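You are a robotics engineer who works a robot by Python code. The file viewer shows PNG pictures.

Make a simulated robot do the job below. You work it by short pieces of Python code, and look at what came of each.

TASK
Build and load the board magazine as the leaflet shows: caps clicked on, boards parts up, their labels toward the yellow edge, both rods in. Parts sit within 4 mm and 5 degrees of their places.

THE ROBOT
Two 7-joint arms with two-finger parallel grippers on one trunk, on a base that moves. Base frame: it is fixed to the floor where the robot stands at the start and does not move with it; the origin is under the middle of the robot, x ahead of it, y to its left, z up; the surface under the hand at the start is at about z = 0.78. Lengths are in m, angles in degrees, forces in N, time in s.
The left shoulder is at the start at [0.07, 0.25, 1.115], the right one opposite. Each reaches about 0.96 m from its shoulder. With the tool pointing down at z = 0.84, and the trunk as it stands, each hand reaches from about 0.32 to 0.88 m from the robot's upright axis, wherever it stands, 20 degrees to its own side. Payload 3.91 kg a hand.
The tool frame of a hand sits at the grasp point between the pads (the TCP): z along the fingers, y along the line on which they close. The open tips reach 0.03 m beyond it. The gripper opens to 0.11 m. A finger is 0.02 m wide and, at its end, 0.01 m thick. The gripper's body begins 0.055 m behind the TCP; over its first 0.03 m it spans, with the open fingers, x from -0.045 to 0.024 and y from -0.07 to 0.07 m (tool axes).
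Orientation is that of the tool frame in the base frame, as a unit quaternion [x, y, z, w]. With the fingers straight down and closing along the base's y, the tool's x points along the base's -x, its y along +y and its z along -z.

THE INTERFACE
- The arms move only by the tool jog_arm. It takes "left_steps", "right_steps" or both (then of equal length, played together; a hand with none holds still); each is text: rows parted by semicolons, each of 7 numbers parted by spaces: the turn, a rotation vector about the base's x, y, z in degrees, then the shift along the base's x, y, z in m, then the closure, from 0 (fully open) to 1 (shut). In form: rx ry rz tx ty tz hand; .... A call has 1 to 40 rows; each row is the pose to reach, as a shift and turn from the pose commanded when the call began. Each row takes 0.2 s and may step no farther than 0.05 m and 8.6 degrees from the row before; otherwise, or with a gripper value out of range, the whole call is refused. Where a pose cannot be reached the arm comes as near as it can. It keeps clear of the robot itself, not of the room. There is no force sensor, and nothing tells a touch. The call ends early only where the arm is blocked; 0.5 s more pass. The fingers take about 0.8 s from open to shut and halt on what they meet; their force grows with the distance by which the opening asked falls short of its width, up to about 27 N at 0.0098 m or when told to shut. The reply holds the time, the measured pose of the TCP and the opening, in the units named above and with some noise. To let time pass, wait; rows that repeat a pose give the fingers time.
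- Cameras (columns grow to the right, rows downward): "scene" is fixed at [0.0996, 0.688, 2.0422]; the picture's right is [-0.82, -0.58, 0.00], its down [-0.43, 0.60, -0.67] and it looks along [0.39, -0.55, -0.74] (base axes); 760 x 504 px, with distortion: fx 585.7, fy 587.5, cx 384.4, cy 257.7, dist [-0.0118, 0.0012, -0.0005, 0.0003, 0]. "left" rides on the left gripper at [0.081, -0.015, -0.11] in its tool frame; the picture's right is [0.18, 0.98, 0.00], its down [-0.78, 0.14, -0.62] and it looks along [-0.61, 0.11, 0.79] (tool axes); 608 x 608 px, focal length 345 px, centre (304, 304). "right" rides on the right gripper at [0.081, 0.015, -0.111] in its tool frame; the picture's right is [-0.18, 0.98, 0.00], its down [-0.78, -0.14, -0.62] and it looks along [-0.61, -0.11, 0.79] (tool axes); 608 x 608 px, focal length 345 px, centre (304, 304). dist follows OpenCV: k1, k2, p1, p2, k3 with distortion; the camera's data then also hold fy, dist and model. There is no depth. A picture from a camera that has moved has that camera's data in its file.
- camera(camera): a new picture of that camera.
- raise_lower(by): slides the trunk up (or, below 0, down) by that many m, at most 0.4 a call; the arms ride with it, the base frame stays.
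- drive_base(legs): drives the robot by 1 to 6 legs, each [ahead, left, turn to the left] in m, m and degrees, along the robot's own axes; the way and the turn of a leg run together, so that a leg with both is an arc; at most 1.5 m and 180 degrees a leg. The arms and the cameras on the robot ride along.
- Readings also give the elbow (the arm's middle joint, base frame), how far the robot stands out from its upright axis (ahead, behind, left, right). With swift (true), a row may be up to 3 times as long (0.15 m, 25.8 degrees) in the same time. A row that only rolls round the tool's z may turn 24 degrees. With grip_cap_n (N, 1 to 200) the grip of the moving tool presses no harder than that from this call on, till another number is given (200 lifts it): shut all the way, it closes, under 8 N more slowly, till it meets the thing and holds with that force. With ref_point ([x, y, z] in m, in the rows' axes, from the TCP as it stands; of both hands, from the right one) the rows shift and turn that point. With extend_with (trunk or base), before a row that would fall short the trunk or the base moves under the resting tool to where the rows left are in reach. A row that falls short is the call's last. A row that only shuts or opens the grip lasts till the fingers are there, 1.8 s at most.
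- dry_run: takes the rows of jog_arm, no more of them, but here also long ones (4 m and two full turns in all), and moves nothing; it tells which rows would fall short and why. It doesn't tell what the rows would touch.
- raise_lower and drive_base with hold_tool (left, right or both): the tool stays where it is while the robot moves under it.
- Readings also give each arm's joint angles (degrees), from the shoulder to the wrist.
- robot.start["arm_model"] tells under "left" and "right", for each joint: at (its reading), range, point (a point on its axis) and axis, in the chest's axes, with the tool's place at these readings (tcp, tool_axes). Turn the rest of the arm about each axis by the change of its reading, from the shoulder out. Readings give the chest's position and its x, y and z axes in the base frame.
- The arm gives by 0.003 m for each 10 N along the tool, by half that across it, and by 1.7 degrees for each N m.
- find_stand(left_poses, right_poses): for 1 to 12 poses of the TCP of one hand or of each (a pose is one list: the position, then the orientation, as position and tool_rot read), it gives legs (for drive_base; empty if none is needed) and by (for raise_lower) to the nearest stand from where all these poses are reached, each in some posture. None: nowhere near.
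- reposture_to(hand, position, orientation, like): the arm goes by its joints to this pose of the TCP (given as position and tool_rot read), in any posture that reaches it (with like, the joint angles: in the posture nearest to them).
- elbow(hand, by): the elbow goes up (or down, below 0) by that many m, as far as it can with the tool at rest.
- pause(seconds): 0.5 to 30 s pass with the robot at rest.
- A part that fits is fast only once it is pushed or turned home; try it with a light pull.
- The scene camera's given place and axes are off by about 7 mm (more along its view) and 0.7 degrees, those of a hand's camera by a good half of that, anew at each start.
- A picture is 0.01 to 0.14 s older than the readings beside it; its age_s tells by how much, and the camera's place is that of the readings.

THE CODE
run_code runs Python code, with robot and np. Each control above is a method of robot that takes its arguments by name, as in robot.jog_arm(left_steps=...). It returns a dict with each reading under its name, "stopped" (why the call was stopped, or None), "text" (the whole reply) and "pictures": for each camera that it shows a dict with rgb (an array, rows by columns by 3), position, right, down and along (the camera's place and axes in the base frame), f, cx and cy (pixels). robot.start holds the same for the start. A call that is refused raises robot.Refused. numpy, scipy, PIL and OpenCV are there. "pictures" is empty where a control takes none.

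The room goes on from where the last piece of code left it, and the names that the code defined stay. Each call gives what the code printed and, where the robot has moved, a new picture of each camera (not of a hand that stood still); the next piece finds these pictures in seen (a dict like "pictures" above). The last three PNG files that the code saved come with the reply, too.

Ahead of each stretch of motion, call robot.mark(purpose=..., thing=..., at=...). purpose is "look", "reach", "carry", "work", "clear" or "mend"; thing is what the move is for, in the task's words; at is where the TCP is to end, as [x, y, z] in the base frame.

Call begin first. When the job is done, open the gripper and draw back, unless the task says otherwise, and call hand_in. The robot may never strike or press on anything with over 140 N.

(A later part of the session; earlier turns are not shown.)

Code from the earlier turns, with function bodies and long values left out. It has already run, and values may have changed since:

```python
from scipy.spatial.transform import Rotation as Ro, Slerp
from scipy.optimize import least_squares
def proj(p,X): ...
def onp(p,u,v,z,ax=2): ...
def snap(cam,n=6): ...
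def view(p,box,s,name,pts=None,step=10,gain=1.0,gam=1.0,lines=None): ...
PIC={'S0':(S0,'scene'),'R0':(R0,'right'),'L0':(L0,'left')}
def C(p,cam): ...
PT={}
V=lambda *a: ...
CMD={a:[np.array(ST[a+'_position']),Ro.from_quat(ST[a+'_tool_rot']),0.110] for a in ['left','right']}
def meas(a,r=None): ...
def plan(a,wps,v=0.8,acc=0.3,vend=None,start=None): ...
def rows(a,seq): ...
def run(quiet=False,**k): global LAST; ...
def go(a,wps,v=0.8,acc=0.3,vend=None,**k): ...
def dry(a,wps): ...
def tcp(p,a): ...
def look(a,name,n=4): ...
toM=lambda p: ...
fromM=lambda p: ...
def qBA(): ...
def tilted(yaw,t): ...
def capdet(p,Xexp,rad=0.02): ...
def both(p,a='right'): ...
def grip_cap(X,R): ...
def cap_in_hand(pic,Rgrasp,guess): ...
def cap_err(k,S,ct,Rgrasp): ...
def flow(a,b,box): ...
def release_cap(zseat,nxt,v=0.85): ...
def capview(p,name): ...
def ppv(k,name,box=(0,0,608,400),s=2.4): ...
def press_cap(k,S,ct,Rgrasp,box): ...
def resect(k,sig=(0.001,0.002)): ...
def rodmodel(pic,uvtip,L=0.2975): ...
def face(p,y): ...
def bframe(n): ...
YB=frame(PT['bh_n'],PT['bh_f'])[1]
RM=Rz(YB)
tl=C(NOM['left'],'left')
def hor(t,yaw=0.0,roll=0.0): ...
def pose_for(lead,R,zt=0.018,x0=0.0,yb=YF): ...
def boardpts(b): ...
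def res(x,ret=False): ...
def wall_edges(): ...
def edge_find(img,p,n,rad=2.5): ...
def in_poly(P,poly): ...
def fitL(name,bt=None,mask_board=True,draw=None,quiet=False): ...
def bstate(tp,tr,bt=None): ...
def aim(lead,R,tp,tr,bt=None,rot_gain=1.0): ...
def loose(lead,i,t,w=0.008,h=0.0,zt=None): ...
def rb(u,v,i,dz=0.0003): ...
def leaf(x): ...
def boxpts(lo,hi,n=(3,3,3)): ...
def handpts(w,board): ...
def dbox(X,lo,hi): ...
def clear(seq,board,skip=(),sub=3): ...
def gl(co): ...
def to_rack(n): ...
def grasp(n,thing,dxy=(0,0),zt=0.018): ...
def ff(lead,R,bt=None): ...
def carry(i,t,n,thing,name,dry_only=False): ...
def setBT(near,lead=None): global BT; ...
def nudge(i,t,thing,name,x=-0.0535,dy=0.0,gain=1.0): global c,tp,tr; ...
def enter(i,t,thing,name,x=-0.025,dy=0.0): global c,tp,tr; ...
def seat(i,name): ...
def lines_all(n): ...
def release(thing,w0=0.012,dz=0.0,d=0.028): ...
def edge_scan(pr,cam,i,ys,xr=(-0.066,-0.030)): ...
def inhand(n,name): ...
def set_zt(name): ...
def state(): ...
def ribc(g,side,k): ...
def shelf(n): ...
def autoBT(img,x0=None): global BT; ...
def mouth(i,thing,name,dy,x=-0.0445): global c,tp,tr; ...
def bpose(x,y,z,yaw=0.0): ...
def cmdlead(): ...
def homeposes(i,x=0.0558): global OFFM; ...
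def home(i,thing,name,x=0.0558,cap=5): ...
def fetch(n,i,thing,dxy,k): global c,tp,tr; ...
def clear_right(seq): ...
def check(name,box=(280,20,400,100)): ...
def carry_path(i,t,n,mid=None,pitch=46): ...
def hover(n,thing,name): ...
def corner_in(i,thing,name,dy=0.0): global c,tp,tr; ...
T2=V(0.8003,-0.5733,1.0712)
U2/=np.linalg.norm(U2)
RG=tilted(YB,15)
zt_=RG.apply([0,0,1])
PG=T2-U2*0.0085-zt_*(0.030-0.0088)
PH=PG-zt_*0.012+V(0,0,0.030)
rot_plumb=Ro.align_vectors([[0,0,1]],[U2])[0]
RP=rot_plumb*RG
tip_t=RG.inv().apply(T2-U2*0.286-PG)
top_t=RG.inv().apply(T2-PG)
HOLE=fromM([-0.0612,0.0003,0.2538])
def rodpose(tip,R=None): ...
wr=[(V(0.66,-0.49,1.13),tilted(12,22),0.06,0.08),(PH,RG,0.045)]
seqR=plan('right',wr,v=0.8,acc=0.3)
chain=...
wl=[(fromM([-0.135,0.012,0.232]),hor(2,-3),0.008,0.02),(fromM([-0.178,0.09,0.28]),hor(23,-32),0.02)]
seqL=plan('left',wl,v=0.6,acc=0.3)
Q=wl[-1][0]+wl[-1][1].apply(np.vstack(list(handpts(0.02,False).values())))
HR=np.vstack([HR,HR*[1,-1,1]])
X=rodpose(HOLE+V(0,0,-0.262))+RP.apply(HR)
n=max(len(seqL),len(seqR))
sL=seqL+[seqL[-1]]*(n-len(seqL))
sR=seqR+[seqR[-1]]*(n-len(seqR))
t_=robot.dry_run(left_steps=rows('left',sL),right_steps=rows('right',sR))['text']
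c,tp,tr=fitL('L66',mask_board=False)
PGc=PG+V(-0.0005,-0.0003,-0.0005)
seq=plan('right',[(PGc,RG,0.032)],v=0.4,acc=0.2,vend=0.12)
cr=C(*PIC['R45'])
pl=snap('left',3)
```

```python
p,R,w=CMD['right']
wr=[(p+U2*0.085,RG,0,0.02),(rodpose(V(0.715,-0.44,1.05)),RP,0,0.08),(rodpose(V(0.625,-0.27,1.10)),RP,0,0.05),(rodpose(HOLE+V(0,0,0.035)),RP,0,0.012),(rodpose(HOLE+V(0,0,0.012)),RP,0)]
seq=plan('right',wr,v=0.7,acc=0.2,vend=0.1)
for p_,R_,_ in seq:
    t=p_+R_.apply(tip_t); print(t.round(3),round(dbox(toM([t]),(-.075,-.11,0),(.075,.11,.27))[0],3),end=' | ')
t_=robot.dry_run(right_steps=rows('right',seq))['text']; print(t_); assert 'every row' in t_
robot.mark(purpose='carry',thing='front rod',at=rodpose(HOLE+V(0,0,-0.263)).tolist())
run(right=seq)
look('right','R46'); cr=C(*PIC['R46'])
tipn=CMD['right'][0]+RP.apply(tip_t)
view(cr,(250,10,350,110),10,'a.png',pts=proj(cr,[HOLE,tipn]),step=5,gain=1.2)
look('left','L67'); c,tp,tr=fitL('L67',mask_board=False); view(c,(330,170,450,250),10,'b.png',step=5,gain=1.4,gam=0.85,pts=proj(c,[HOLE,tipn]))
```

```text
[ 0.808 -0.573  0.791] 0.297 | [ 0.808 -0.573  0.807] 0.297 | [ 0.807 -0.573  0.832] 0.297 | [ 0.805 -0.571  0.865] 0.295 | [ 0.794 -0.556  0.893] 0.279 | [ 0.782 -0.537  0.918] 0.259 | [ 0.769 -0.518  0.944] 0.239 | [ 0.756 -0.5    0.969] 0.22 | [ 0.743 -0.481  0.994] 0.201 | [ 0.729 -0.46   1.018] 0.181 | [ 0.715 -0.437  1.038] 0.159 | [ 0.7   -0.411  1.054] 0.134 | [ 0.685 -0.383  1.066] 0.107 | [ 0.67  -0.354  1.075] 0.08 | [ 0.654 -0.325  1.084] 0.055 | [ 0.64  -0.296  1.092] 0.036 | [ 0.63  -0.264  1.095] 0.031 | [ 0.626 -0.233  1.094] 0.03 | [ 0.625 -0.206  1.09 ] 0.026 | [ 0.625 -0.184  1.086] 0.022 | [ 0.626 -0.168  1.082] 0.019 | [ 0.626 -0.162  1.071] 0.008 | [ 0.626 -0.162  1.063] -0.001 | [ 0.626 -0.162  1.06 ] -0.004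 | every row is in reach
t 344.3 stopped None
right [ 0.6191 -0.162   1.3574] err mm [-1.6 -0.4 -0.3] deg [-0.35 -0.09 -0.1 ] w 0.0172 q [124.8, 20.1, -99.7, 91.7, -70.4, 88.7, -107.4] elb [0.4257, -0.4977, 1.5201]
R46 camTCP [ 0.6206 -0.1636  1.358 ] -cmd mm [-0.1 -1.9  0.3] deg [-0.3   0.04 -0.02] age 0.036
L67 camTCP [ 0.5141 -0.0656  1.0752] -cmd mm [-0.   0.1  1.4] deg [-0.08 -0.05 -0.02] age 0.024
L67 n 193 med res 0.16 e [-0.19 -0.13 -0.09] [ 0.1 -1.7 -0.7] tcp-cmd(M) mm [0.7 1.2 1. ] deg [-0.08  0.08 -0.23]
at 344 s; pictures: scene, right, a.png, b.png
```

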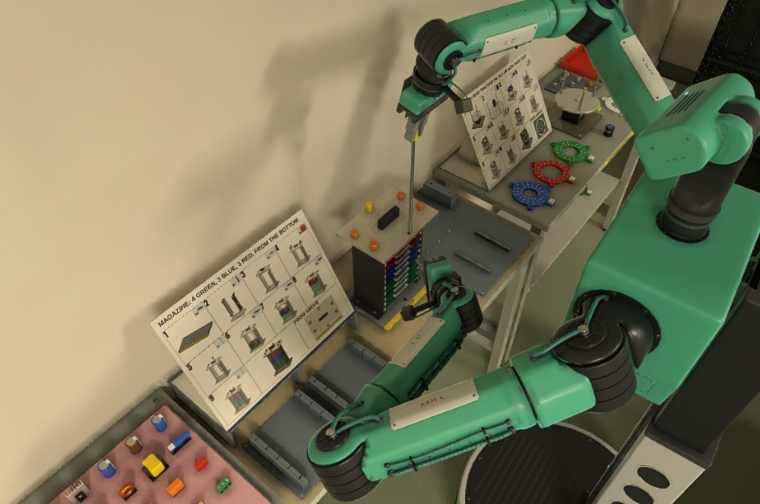

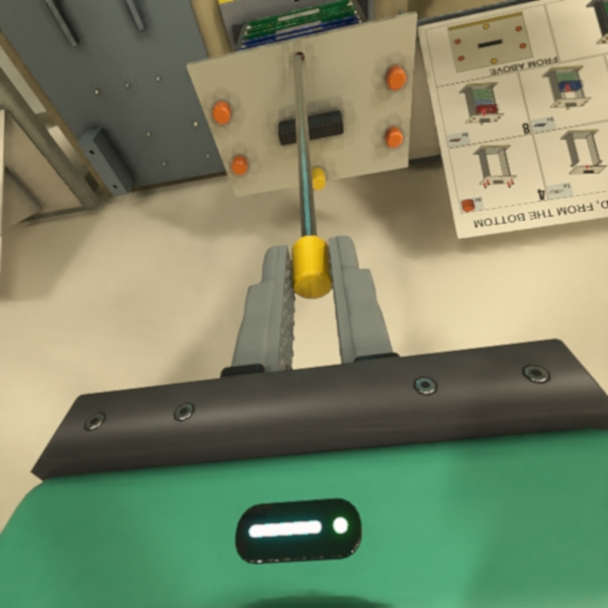

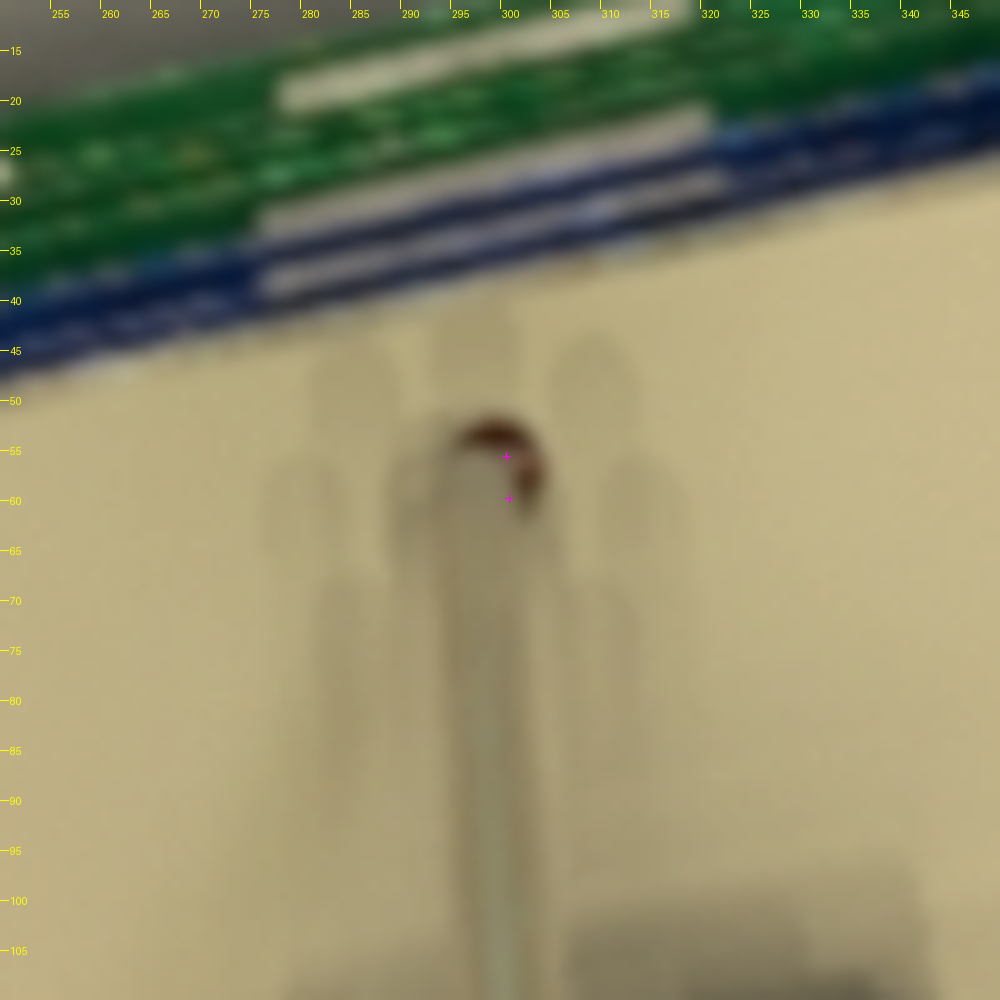

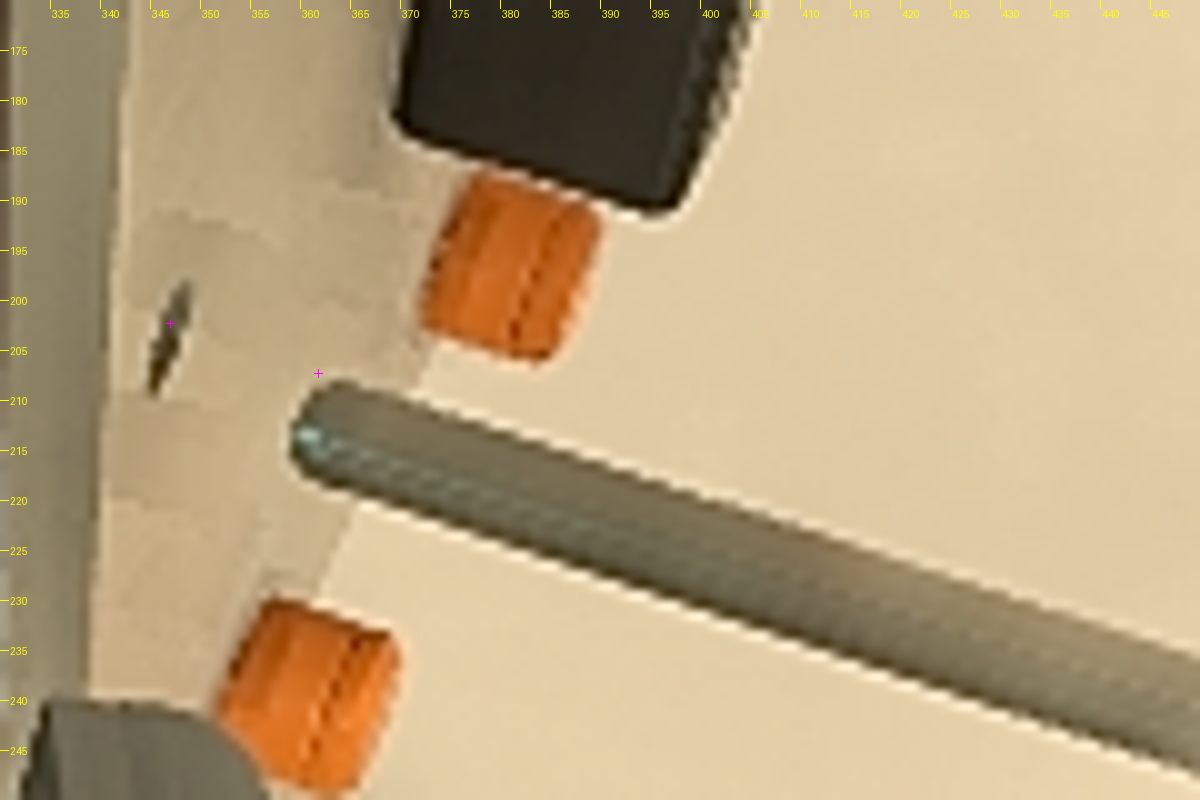

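```python
hl=np.array([346.9,203.8]); hr=np.array([299.9,56.4])
dl=proj(c,HOLE)[0]-hl; dr=proj(cr,HOLE)[0]-hr
s=least_squares(lambda X: np.concatenate([(proj(c,X)[0]-dl-[360.3,212.4])/0.5,(proj(cr,X)[0]-dr-[297.5,58.2])/0.7]),HOLE+V(0,0,0.01),x_scale=0.001)
TIP=s.x; print('tip-hole M mm',(RM.inv().apply(TIP-HOLE)*1e3).round(1),s.fun.round(1))
Pm_,Rm_=meas('right'); Pc_,Rc_=tcp(PIC['R46'][0],'right')
for P_,R_ in ((Pm_,Rm_),(Pc_,Rc_)):
    top=P_+R_.apply(top_t+V(0.001,0,0)); d=(top-TIP); print('top-hole',(RM.inv().apply(top-HOLE)*1e3).round(1),'len',np.linalg.norm(d).round(4),'lean deg',np.degrees(RM.inv().apply(d)[:2]/d[2]).round(2))
view(c,(330,170,608,330),5,'b.png',step=10,gain=1.2,gam=0.85,lines=[proj(c,[TIP,TIP+V(0,0,0.25)])-dl])
```

```text
tip-hole M mm [-2.1 -2.  11.9] [-0.1  0.2  0.3  0.2]
top-hole [ -2.5  -0.6 297.5] len 0.2856 lean deg [-0.09  0.29]
top-hole [ -1.   -2.  298.1] len 0.2862 lean deg [0.23 0.  ]
at 344 s; pictures: b.png
```

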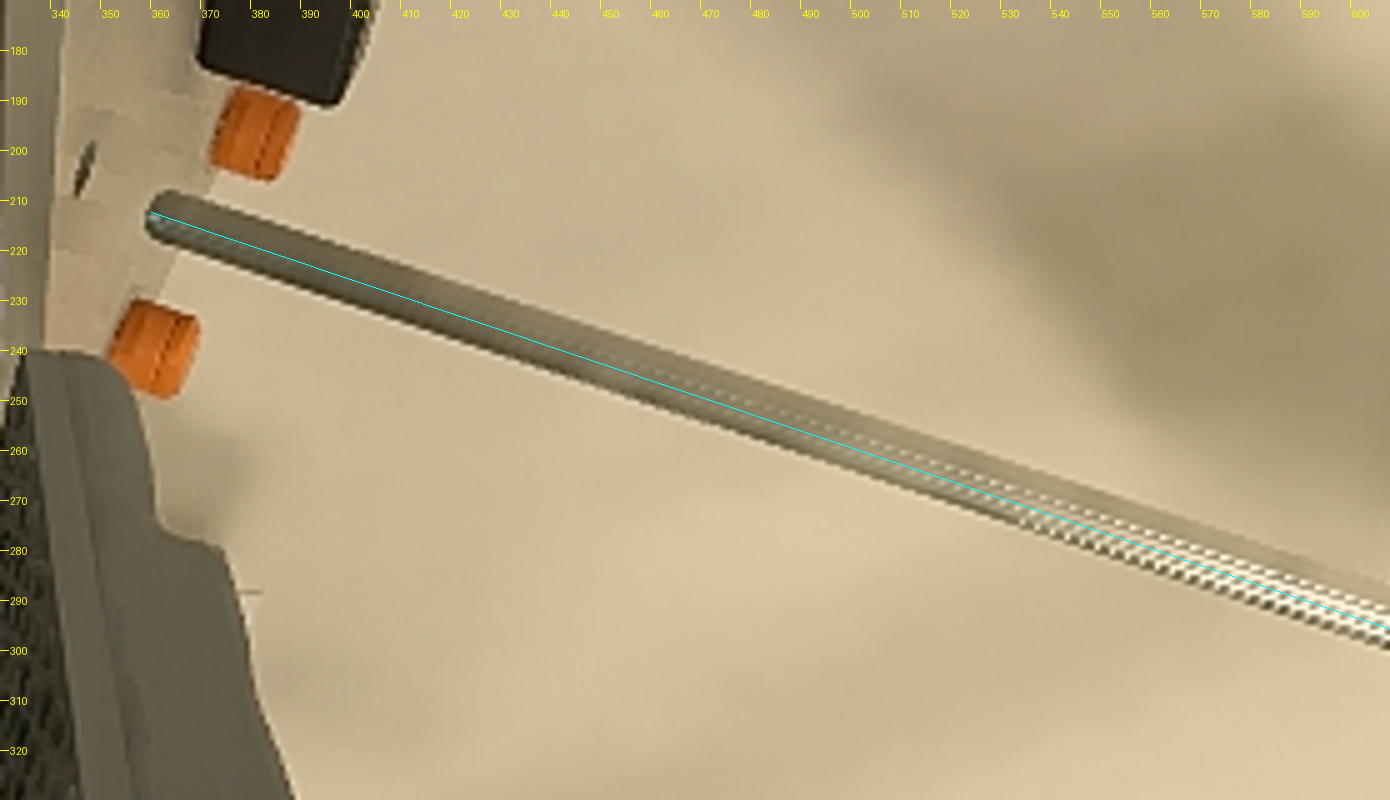

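```python
p,R,w=CMD['right']; q=p+RM.apply([0.0019,0.0016,-0.0085])
robot.mark(purpose='carry',thing='front rod',at=rodpose(HOLE+V(0,0,-0.263)).tolist())
go('right',[(q,R,None)],v=0.12,acc=0.06)
look('right','R47'); cr=C(*PIC['R47'])
view(cr,(275,35,325,85),16,'a.png',pts=proj(cr,[HOLE]),step=5,gain=1.2)
look('left','L68'); c,tp,tr=fitL('L68',mask_board=False); view(c,(335,185,395,230),16,'b.png',step=5,gain=1.4,gam=0.85,pts=proj(c,[HOLE]))
```

```text
t 345.4 stopped None
right [ 0.6237 -0.1609  1.3491] err mm [ 1.  -0.8 -0.1] deg [-0.35 -0.09 -0.1 ] w 0.0172 q [124.1, 20.0, -100.0, 91.9, -71.1, 88.1, -107.2] elb [0.4282, -0.4976, 1.5138]
R47 camTCP [ 0.6221 -0.1623  1.3482] -cmd mm [-0.6 -2.2 -0.9] deg [-0.29  0.03  0.  ] age 0.024
L68 camTCP [ 0.5141 -0.0656  1.0752] -cmd mm [-0.   0.1  1.4] deg [-0.08 -0.06 -0.02] age 0.046
L68 n 193 med res 0.16 e [-0.19 -0.12 -0.08] [ 0.1 -1.6 -0.7] tcp-cmd(M) mm [0.6 1.1 1. ] deg [-0.08  0.07 -0.22]
at 345 s; pictures: scene, right, a.png, b.png
```

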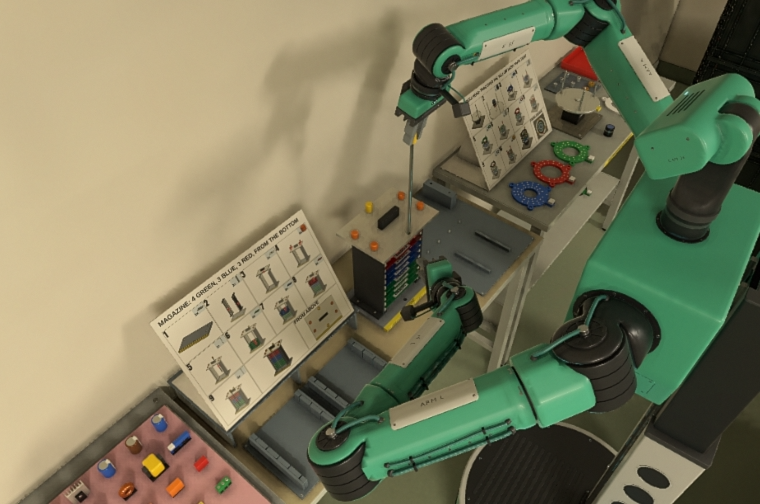

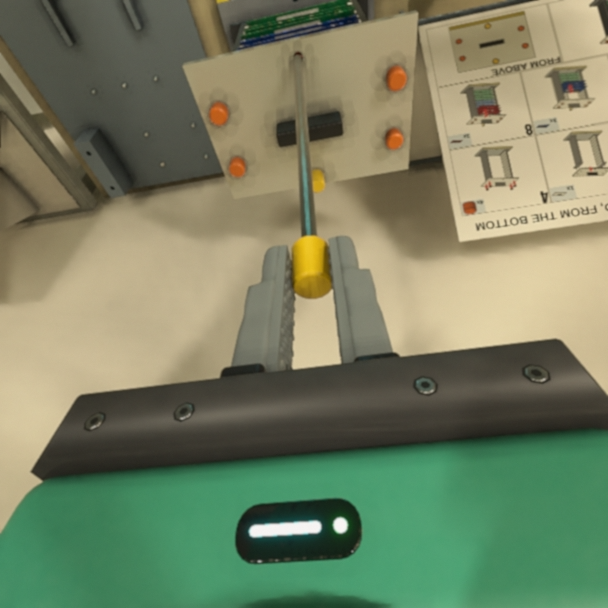

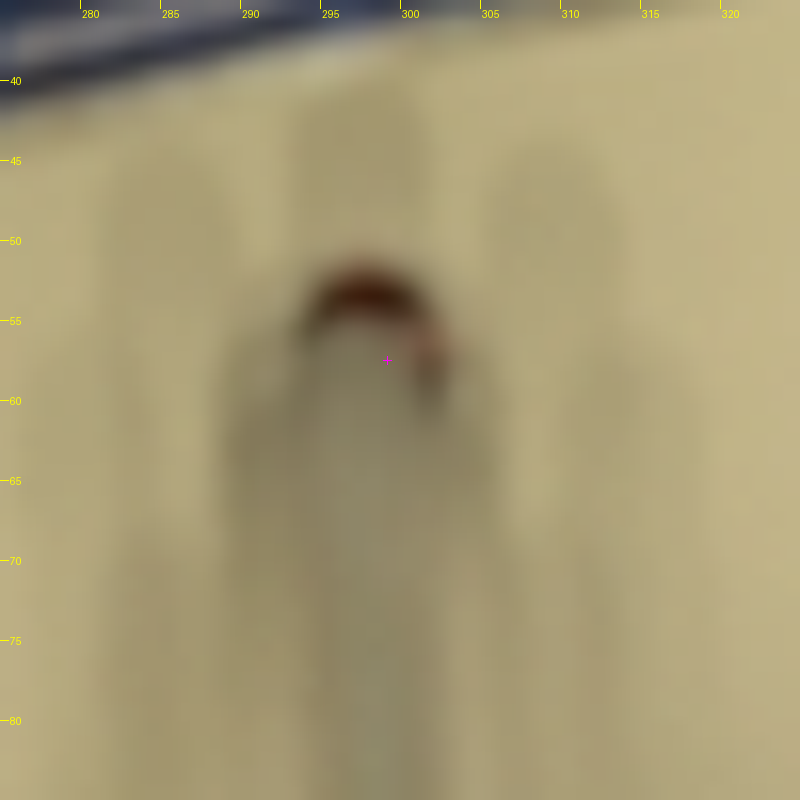

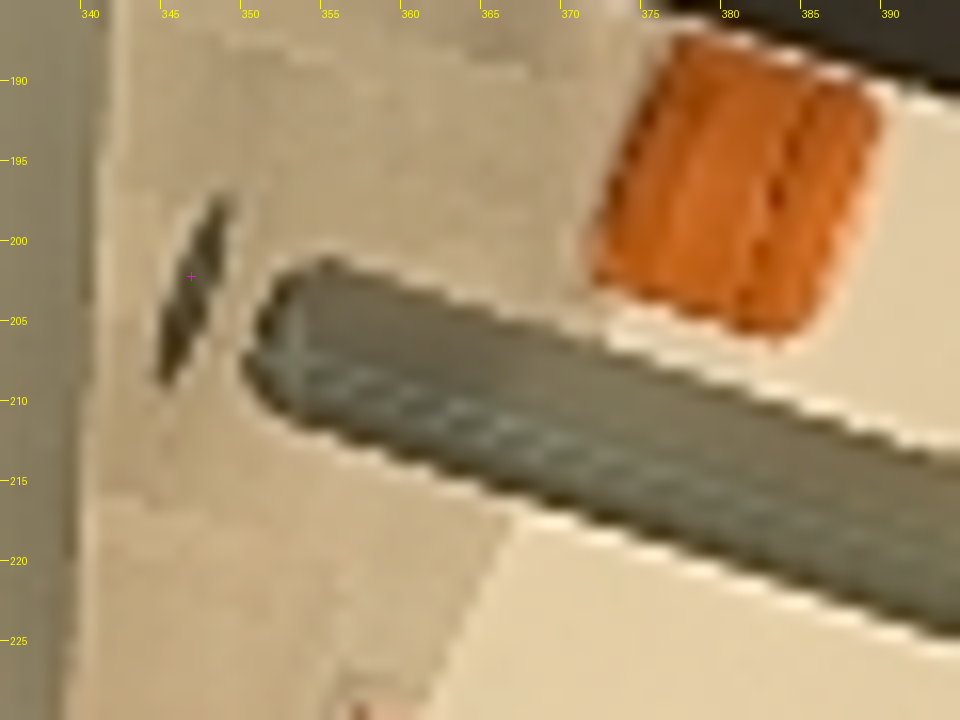

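```python
p,R,w=CMD['right']; q=p+RM.apply([-0.0002,0.0004,-0.0095])
robot.mark(purpose='carry',thing='front rod',at=rodpose(HOLE+V(0,0,-0.263)).tolist())
go('right',[(q,R,None)],v=0.1,acc=0.06)
pl=snap('left',3); view(pl,(300,170,395,235),12,'b.png',step=5,gain=1.4,gam=0.85)
look('right','R48')
```

```text
t 346.5 stopped None
right [ 0.6229 -0.1604  1.3398] err mm [ 0.4 -0.7  0.1] deg [-0.35 -0.09 -0.1 ] w 0.0172 q [123.4, 20.0, -100.4, 92.6, -71.8, 87.3, -106.6] elb [0.4309, -0.498, 1.5116]
R48 camTCP [ 0.6224 -0.1608  1.339 ] -cmd mm [-0.1 -1.1 -0.7] deg [-0.38  0.01 -0.13] age 0.046
at 347 s; pictures: scene, right, b.png
```

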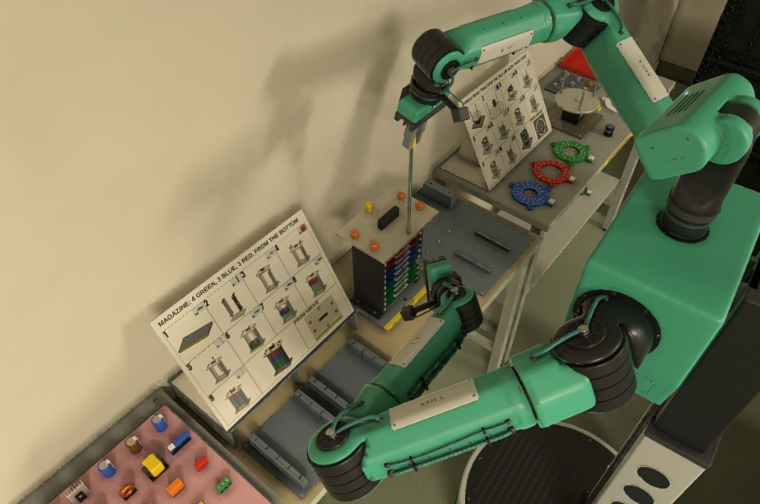

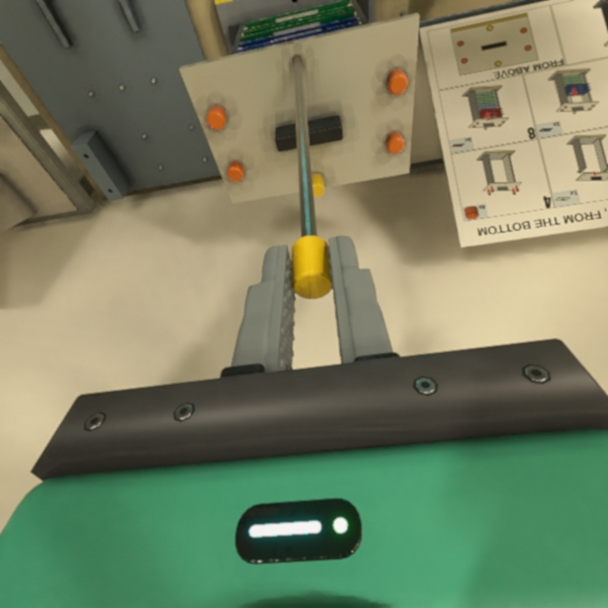

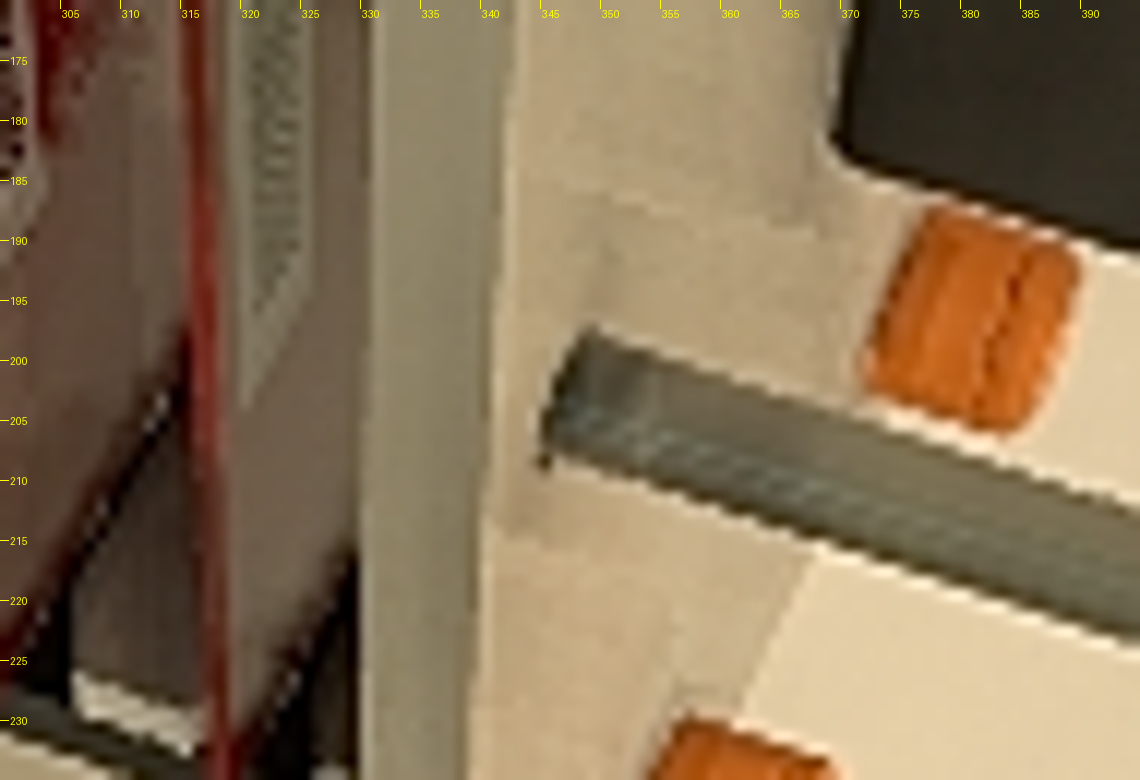

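```python
p,R,w=CMD['right']; q=p+RM.apply([-0.0008,-0.0005,-0.125]); R2=Ro.from_rotvec(RM.apply([0.12,-0.08,0]),degrees=True)*R
go('right',[(q,R2,None)],v=0.3,acc=0.08)
def rodview(name):
    look('left',name); c,tp,tr=fitL(name,mask_board=False)
    view(c,(60,80,420,260),4,'b.png',step=10,gain=1.6,gam=0.8,pts=proj(c,[PT['bh_n']]),lines=[proj(c,[HOLE,PT['bh_n']])])
    return c
c=rodview('L69'); look('right','R49'); view(PIC['R49'][0],(230,0,380,240),5,'a.png',step=10)
```

```text
t 349.3 stopped None
right [ 0.6212 -0.1601  1.2144] err mm [-0.5  0.1 -0.3] deg [-0.46 -0.   -0.1 ] w 0.0172 q [115.4, 20.8, -106.6, 100.5, -81.2, 77.3, -99.8] elb [0.4533, -0.5021, 1.4625]
L69 camTCP [ 0.5141 -0.0656  1.0752] -cmd mm [-0.   0.1  1.4] deg [-0.08 -0.06 -0.02] age 0.047
L69 n 193 med res 0.15 e [-0.2  -0.12 -0.08] [ 0.1 -1.6 -0.7] tcp-cmd(M) mm [0.6 1.1 1. ] deg [-0.08  0.07 -0.23]
R49 camTCP [ 0.6215 -0.1622  1.2137] -cmd mm [-0.3 -2.  -0.9] deg [-0.42  0.11  0.03] age 0.025
at 349 s; pictures: scene, right, b.png, a.png
```

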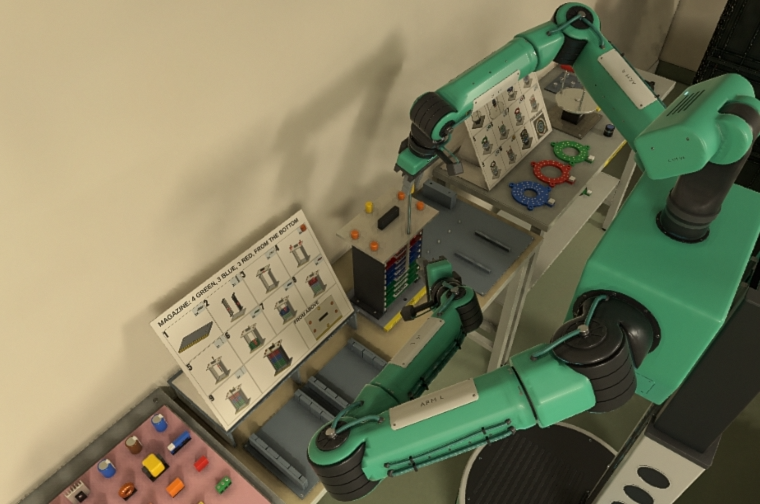

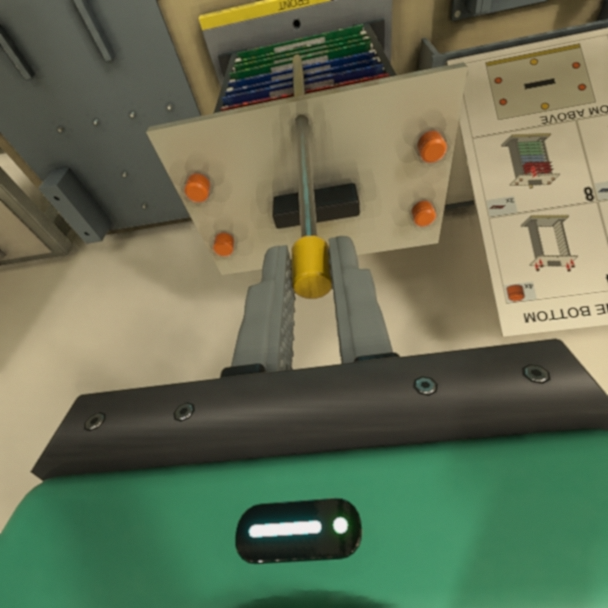

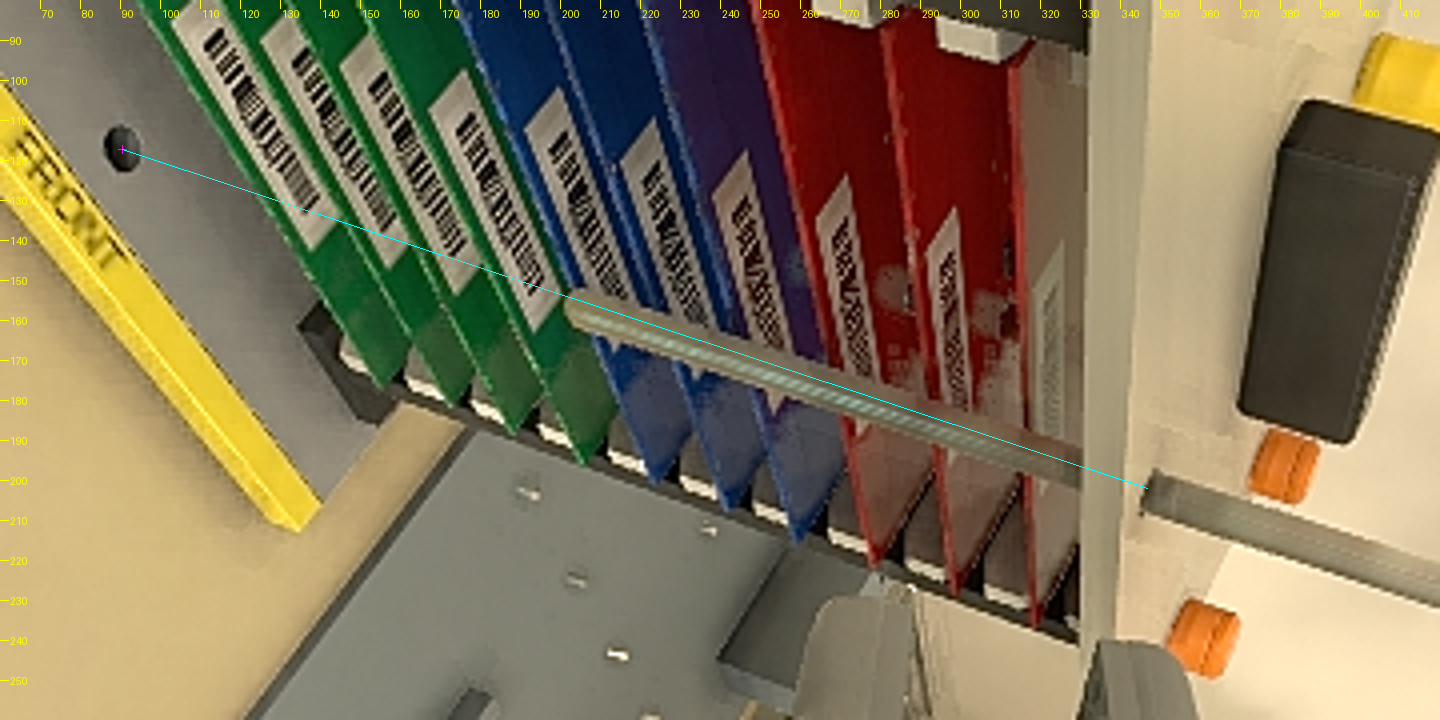

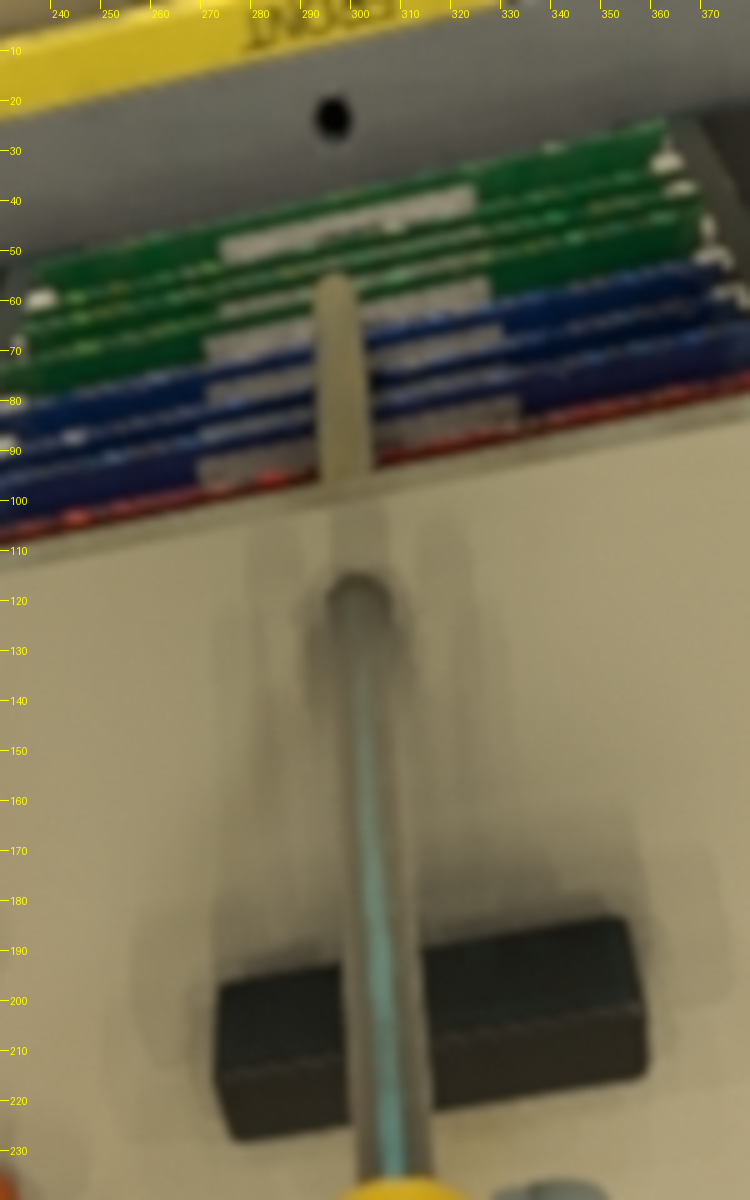

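```python
p,R,w=CMD['right']; q=p+RM.apply([-0.0009,-0.0012,-0.115]); R2=Ro.from_rotvec(RM.apply([0.5,-0.33,0]),degrees=True)*R
t_=robot.dry_run(right_steps=rows('right',plan('right',[(q,R2,None),(q+V(0,0,-0.022),R2,None)],v=0.3,acc=0.08)))['text']; print(t_); assert 'every row' in t_
go('right',[(q,R2,None)],v=0.3,acc=0.08)
look('left','L70'); c,tp,tr=fitL('L70',mask_board=False)
view(c,(70,95,150,150),14,'b.png',step=5,gain=1.6,gam=0.8,pts=proj(c,[PT['bh_n']]),lines=[proj(c,[HOLE,PT['bh_n']])])
look('right','R50'); view(PIC['R50'][0],(265,25,335,105),12,'a.png',step=5,gain=1.3)
```

```text
every row is in reach
t 352.0 stopped None
right [ 0.6211 -0.1625  1.0995] err mm [ 0.4 -1.2 -0.2] deg [-0.02  0.22 -0.11] w 0.0172 q [106.9, 20.0, -113.0, 102.8, -92.0, 68.4, -94.1] elb [0.4794, -0.4977, 1.4065]
L70 camTCP [ 0.5142 -0.0657  1.0751] -cmd mm [ 0.1 -0.   1.4] deg [-0.08 -0.05 -0.03] age 0.025
L70 n 193 med res 0.16 e [-0.2  -0.13 -0.08] [ 0.1 -1.6 -0.7] tcp-cmd(M) mm [0.7 1.  1. ] deg [-0.07  0.08 -0.24]
R50 camTCP [ 0.621  -0.1641  1.0998] -cmd mm [ 0.2 -2.8  0.2] deg [-0.    0.13 -0.04] age 0.037
at 352 s; pictures: scene, right, b.png, a.png
```

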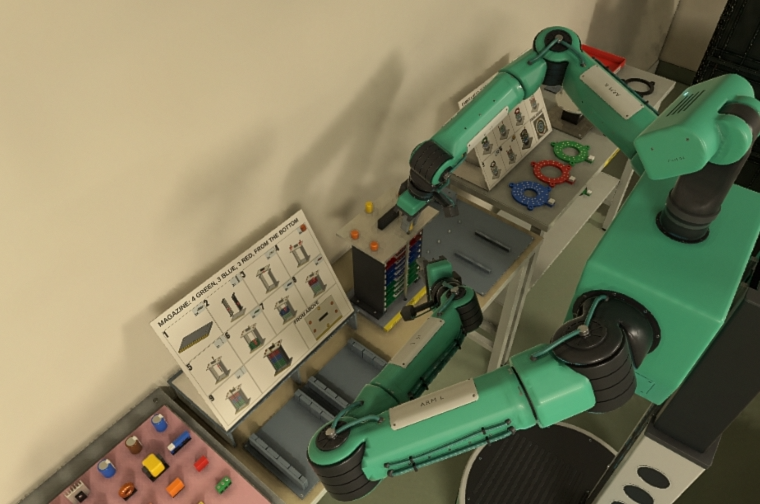

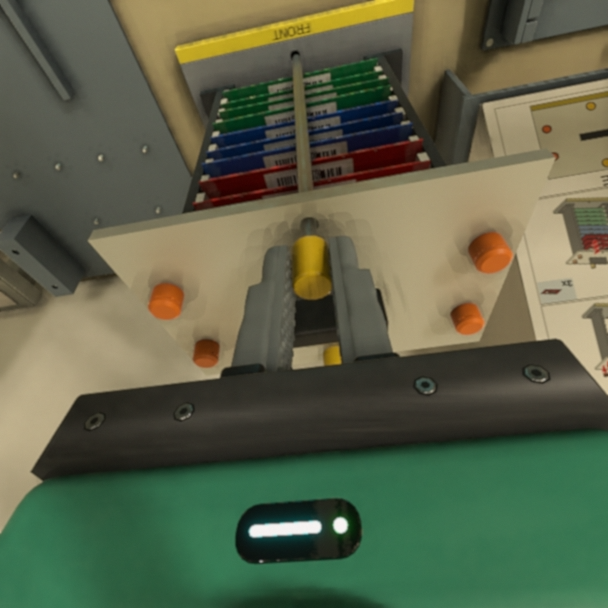

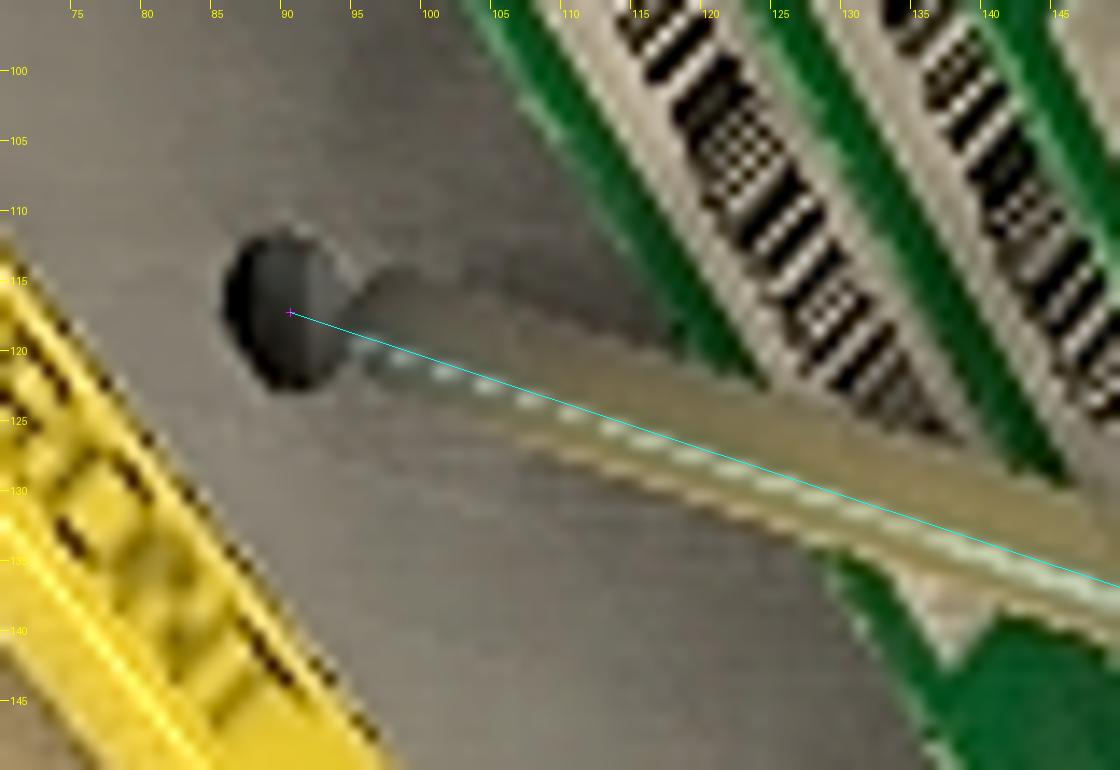

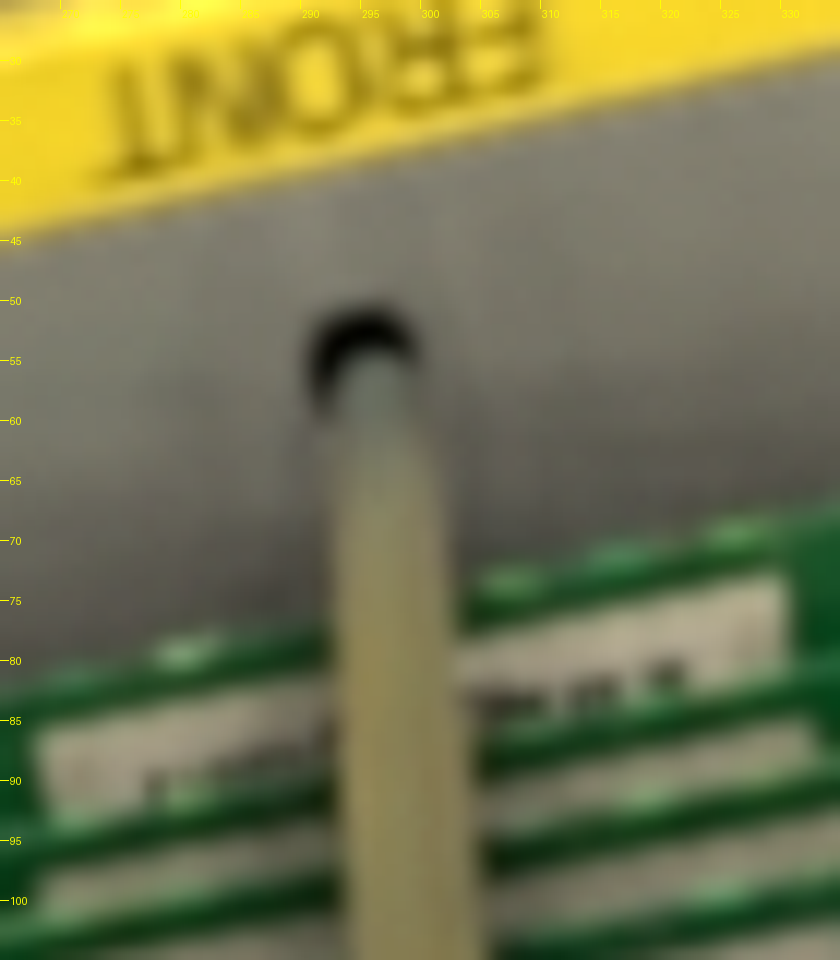

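```python
p,R,w=CMD['right']; q=p+RM.apply([0,0.0001,-0.0135]); R2=Ro.from_rotvec(RM.apply([-0.22,0.05,0]),degrees=True)*R
go('right',[(q,R2,None)],v=0.1,acc=0.05)
pl=snap('left',3); view(pl,(70,95,150,150),10,'b.png',step=5,gain=1.6,gam=0.8); view(pl,(330,170,420,240),10,'c.png',step=5,gain=1.3,gam=0.9)
look('right','R51'); view(PIC['R51'][0],(265,25,335,105),8,'a.png',step=5,gain=1.3)
```

```text
t 353.6 stopped None
right [ 0.619  -0.1623  1.0853] err mm [-1.7 -1.1 -0.9] deg [ 0.08  0.27 -0.12] w 0.0172 q [105.9, 19.4, -114.4, 102.8, -93.4, 67.0, -93.1] elb [0.4796, -0.4974, 1.4029]
R51 camTCP [ 0.6213 -0.1626  1.086 ] -cmd mm [ 0.5 -1.4 -0.2] deg [ 0.16  0.11 -0.04] age 0.044
at 354 s; pictures: scene, right, b.png, c.png, a.png
```

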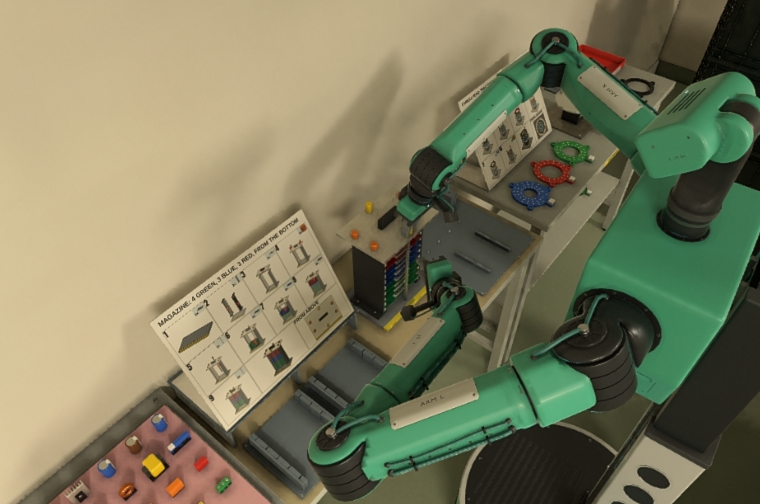

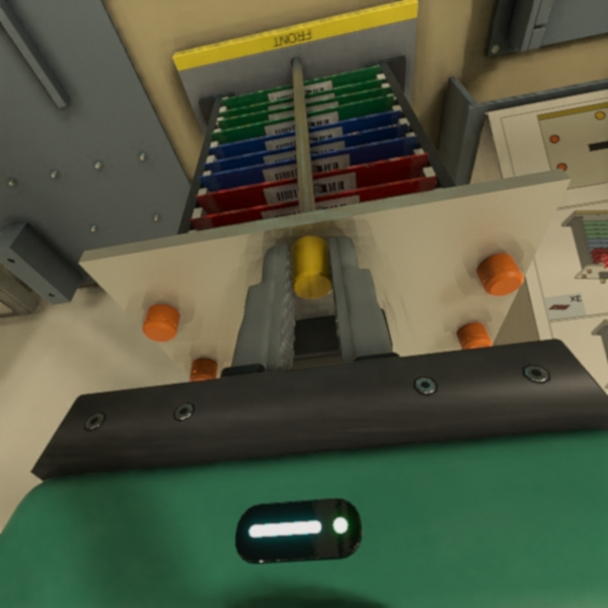

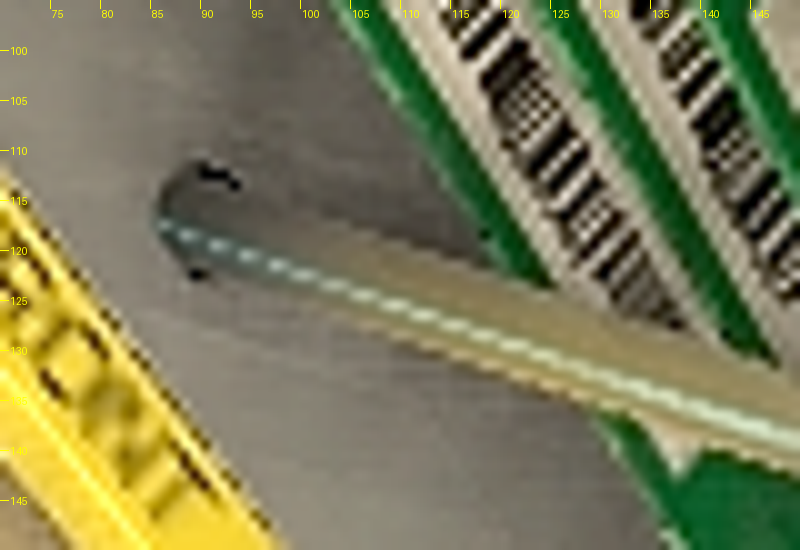

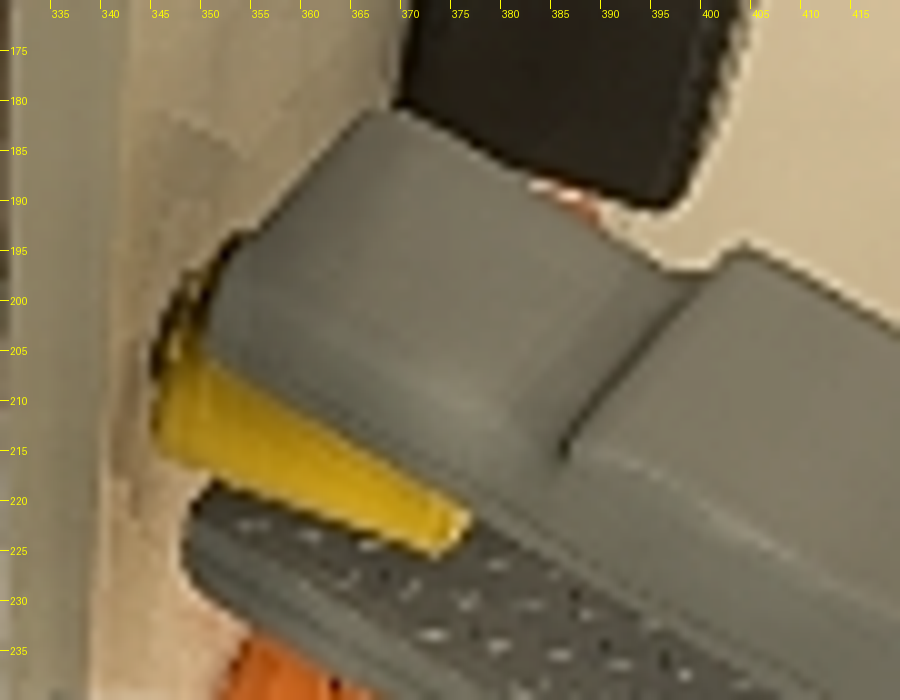

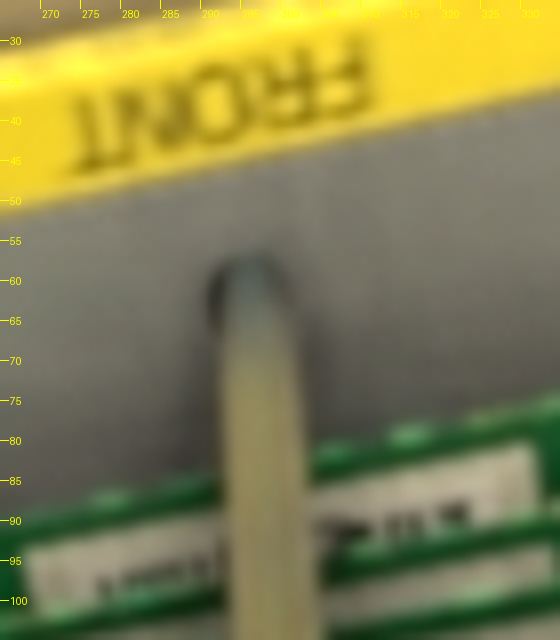

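```python
p,R,w=CMD['right']; q=p.copy(); q[2]=1.0803
robot.mark(purpose='work',thing='front rod',at=q.tolist())
go('right',[(q,R,None)],v=0.08,acc=0.05)
pl=snap('left',3); view(pl,(330,170,420,240),10,'c.png',step=5,gain=1.3,gam=0.9)
look('right','R52')
```

```text
t 354.4 stopped None
right [ 0.6191 -0.162   1.0839] err mm [-1.6 -0.8  3.6] deg [ 0.08  0.04 -0.12] w 0.0172 q [105.6, 19.3, -114.5, 102.6, -93.8, 66.9, -93.0] elb [0.4801, -0.4956, 1.4021]
R52 camTCP [ 0.6197 -0.1645  1.0822] -cmd mm [-1.1 -3.3  1.9] deg [ 0.09 -0.   -0.02] age 0.048
at 354 s; pictures: scene, c.png
```

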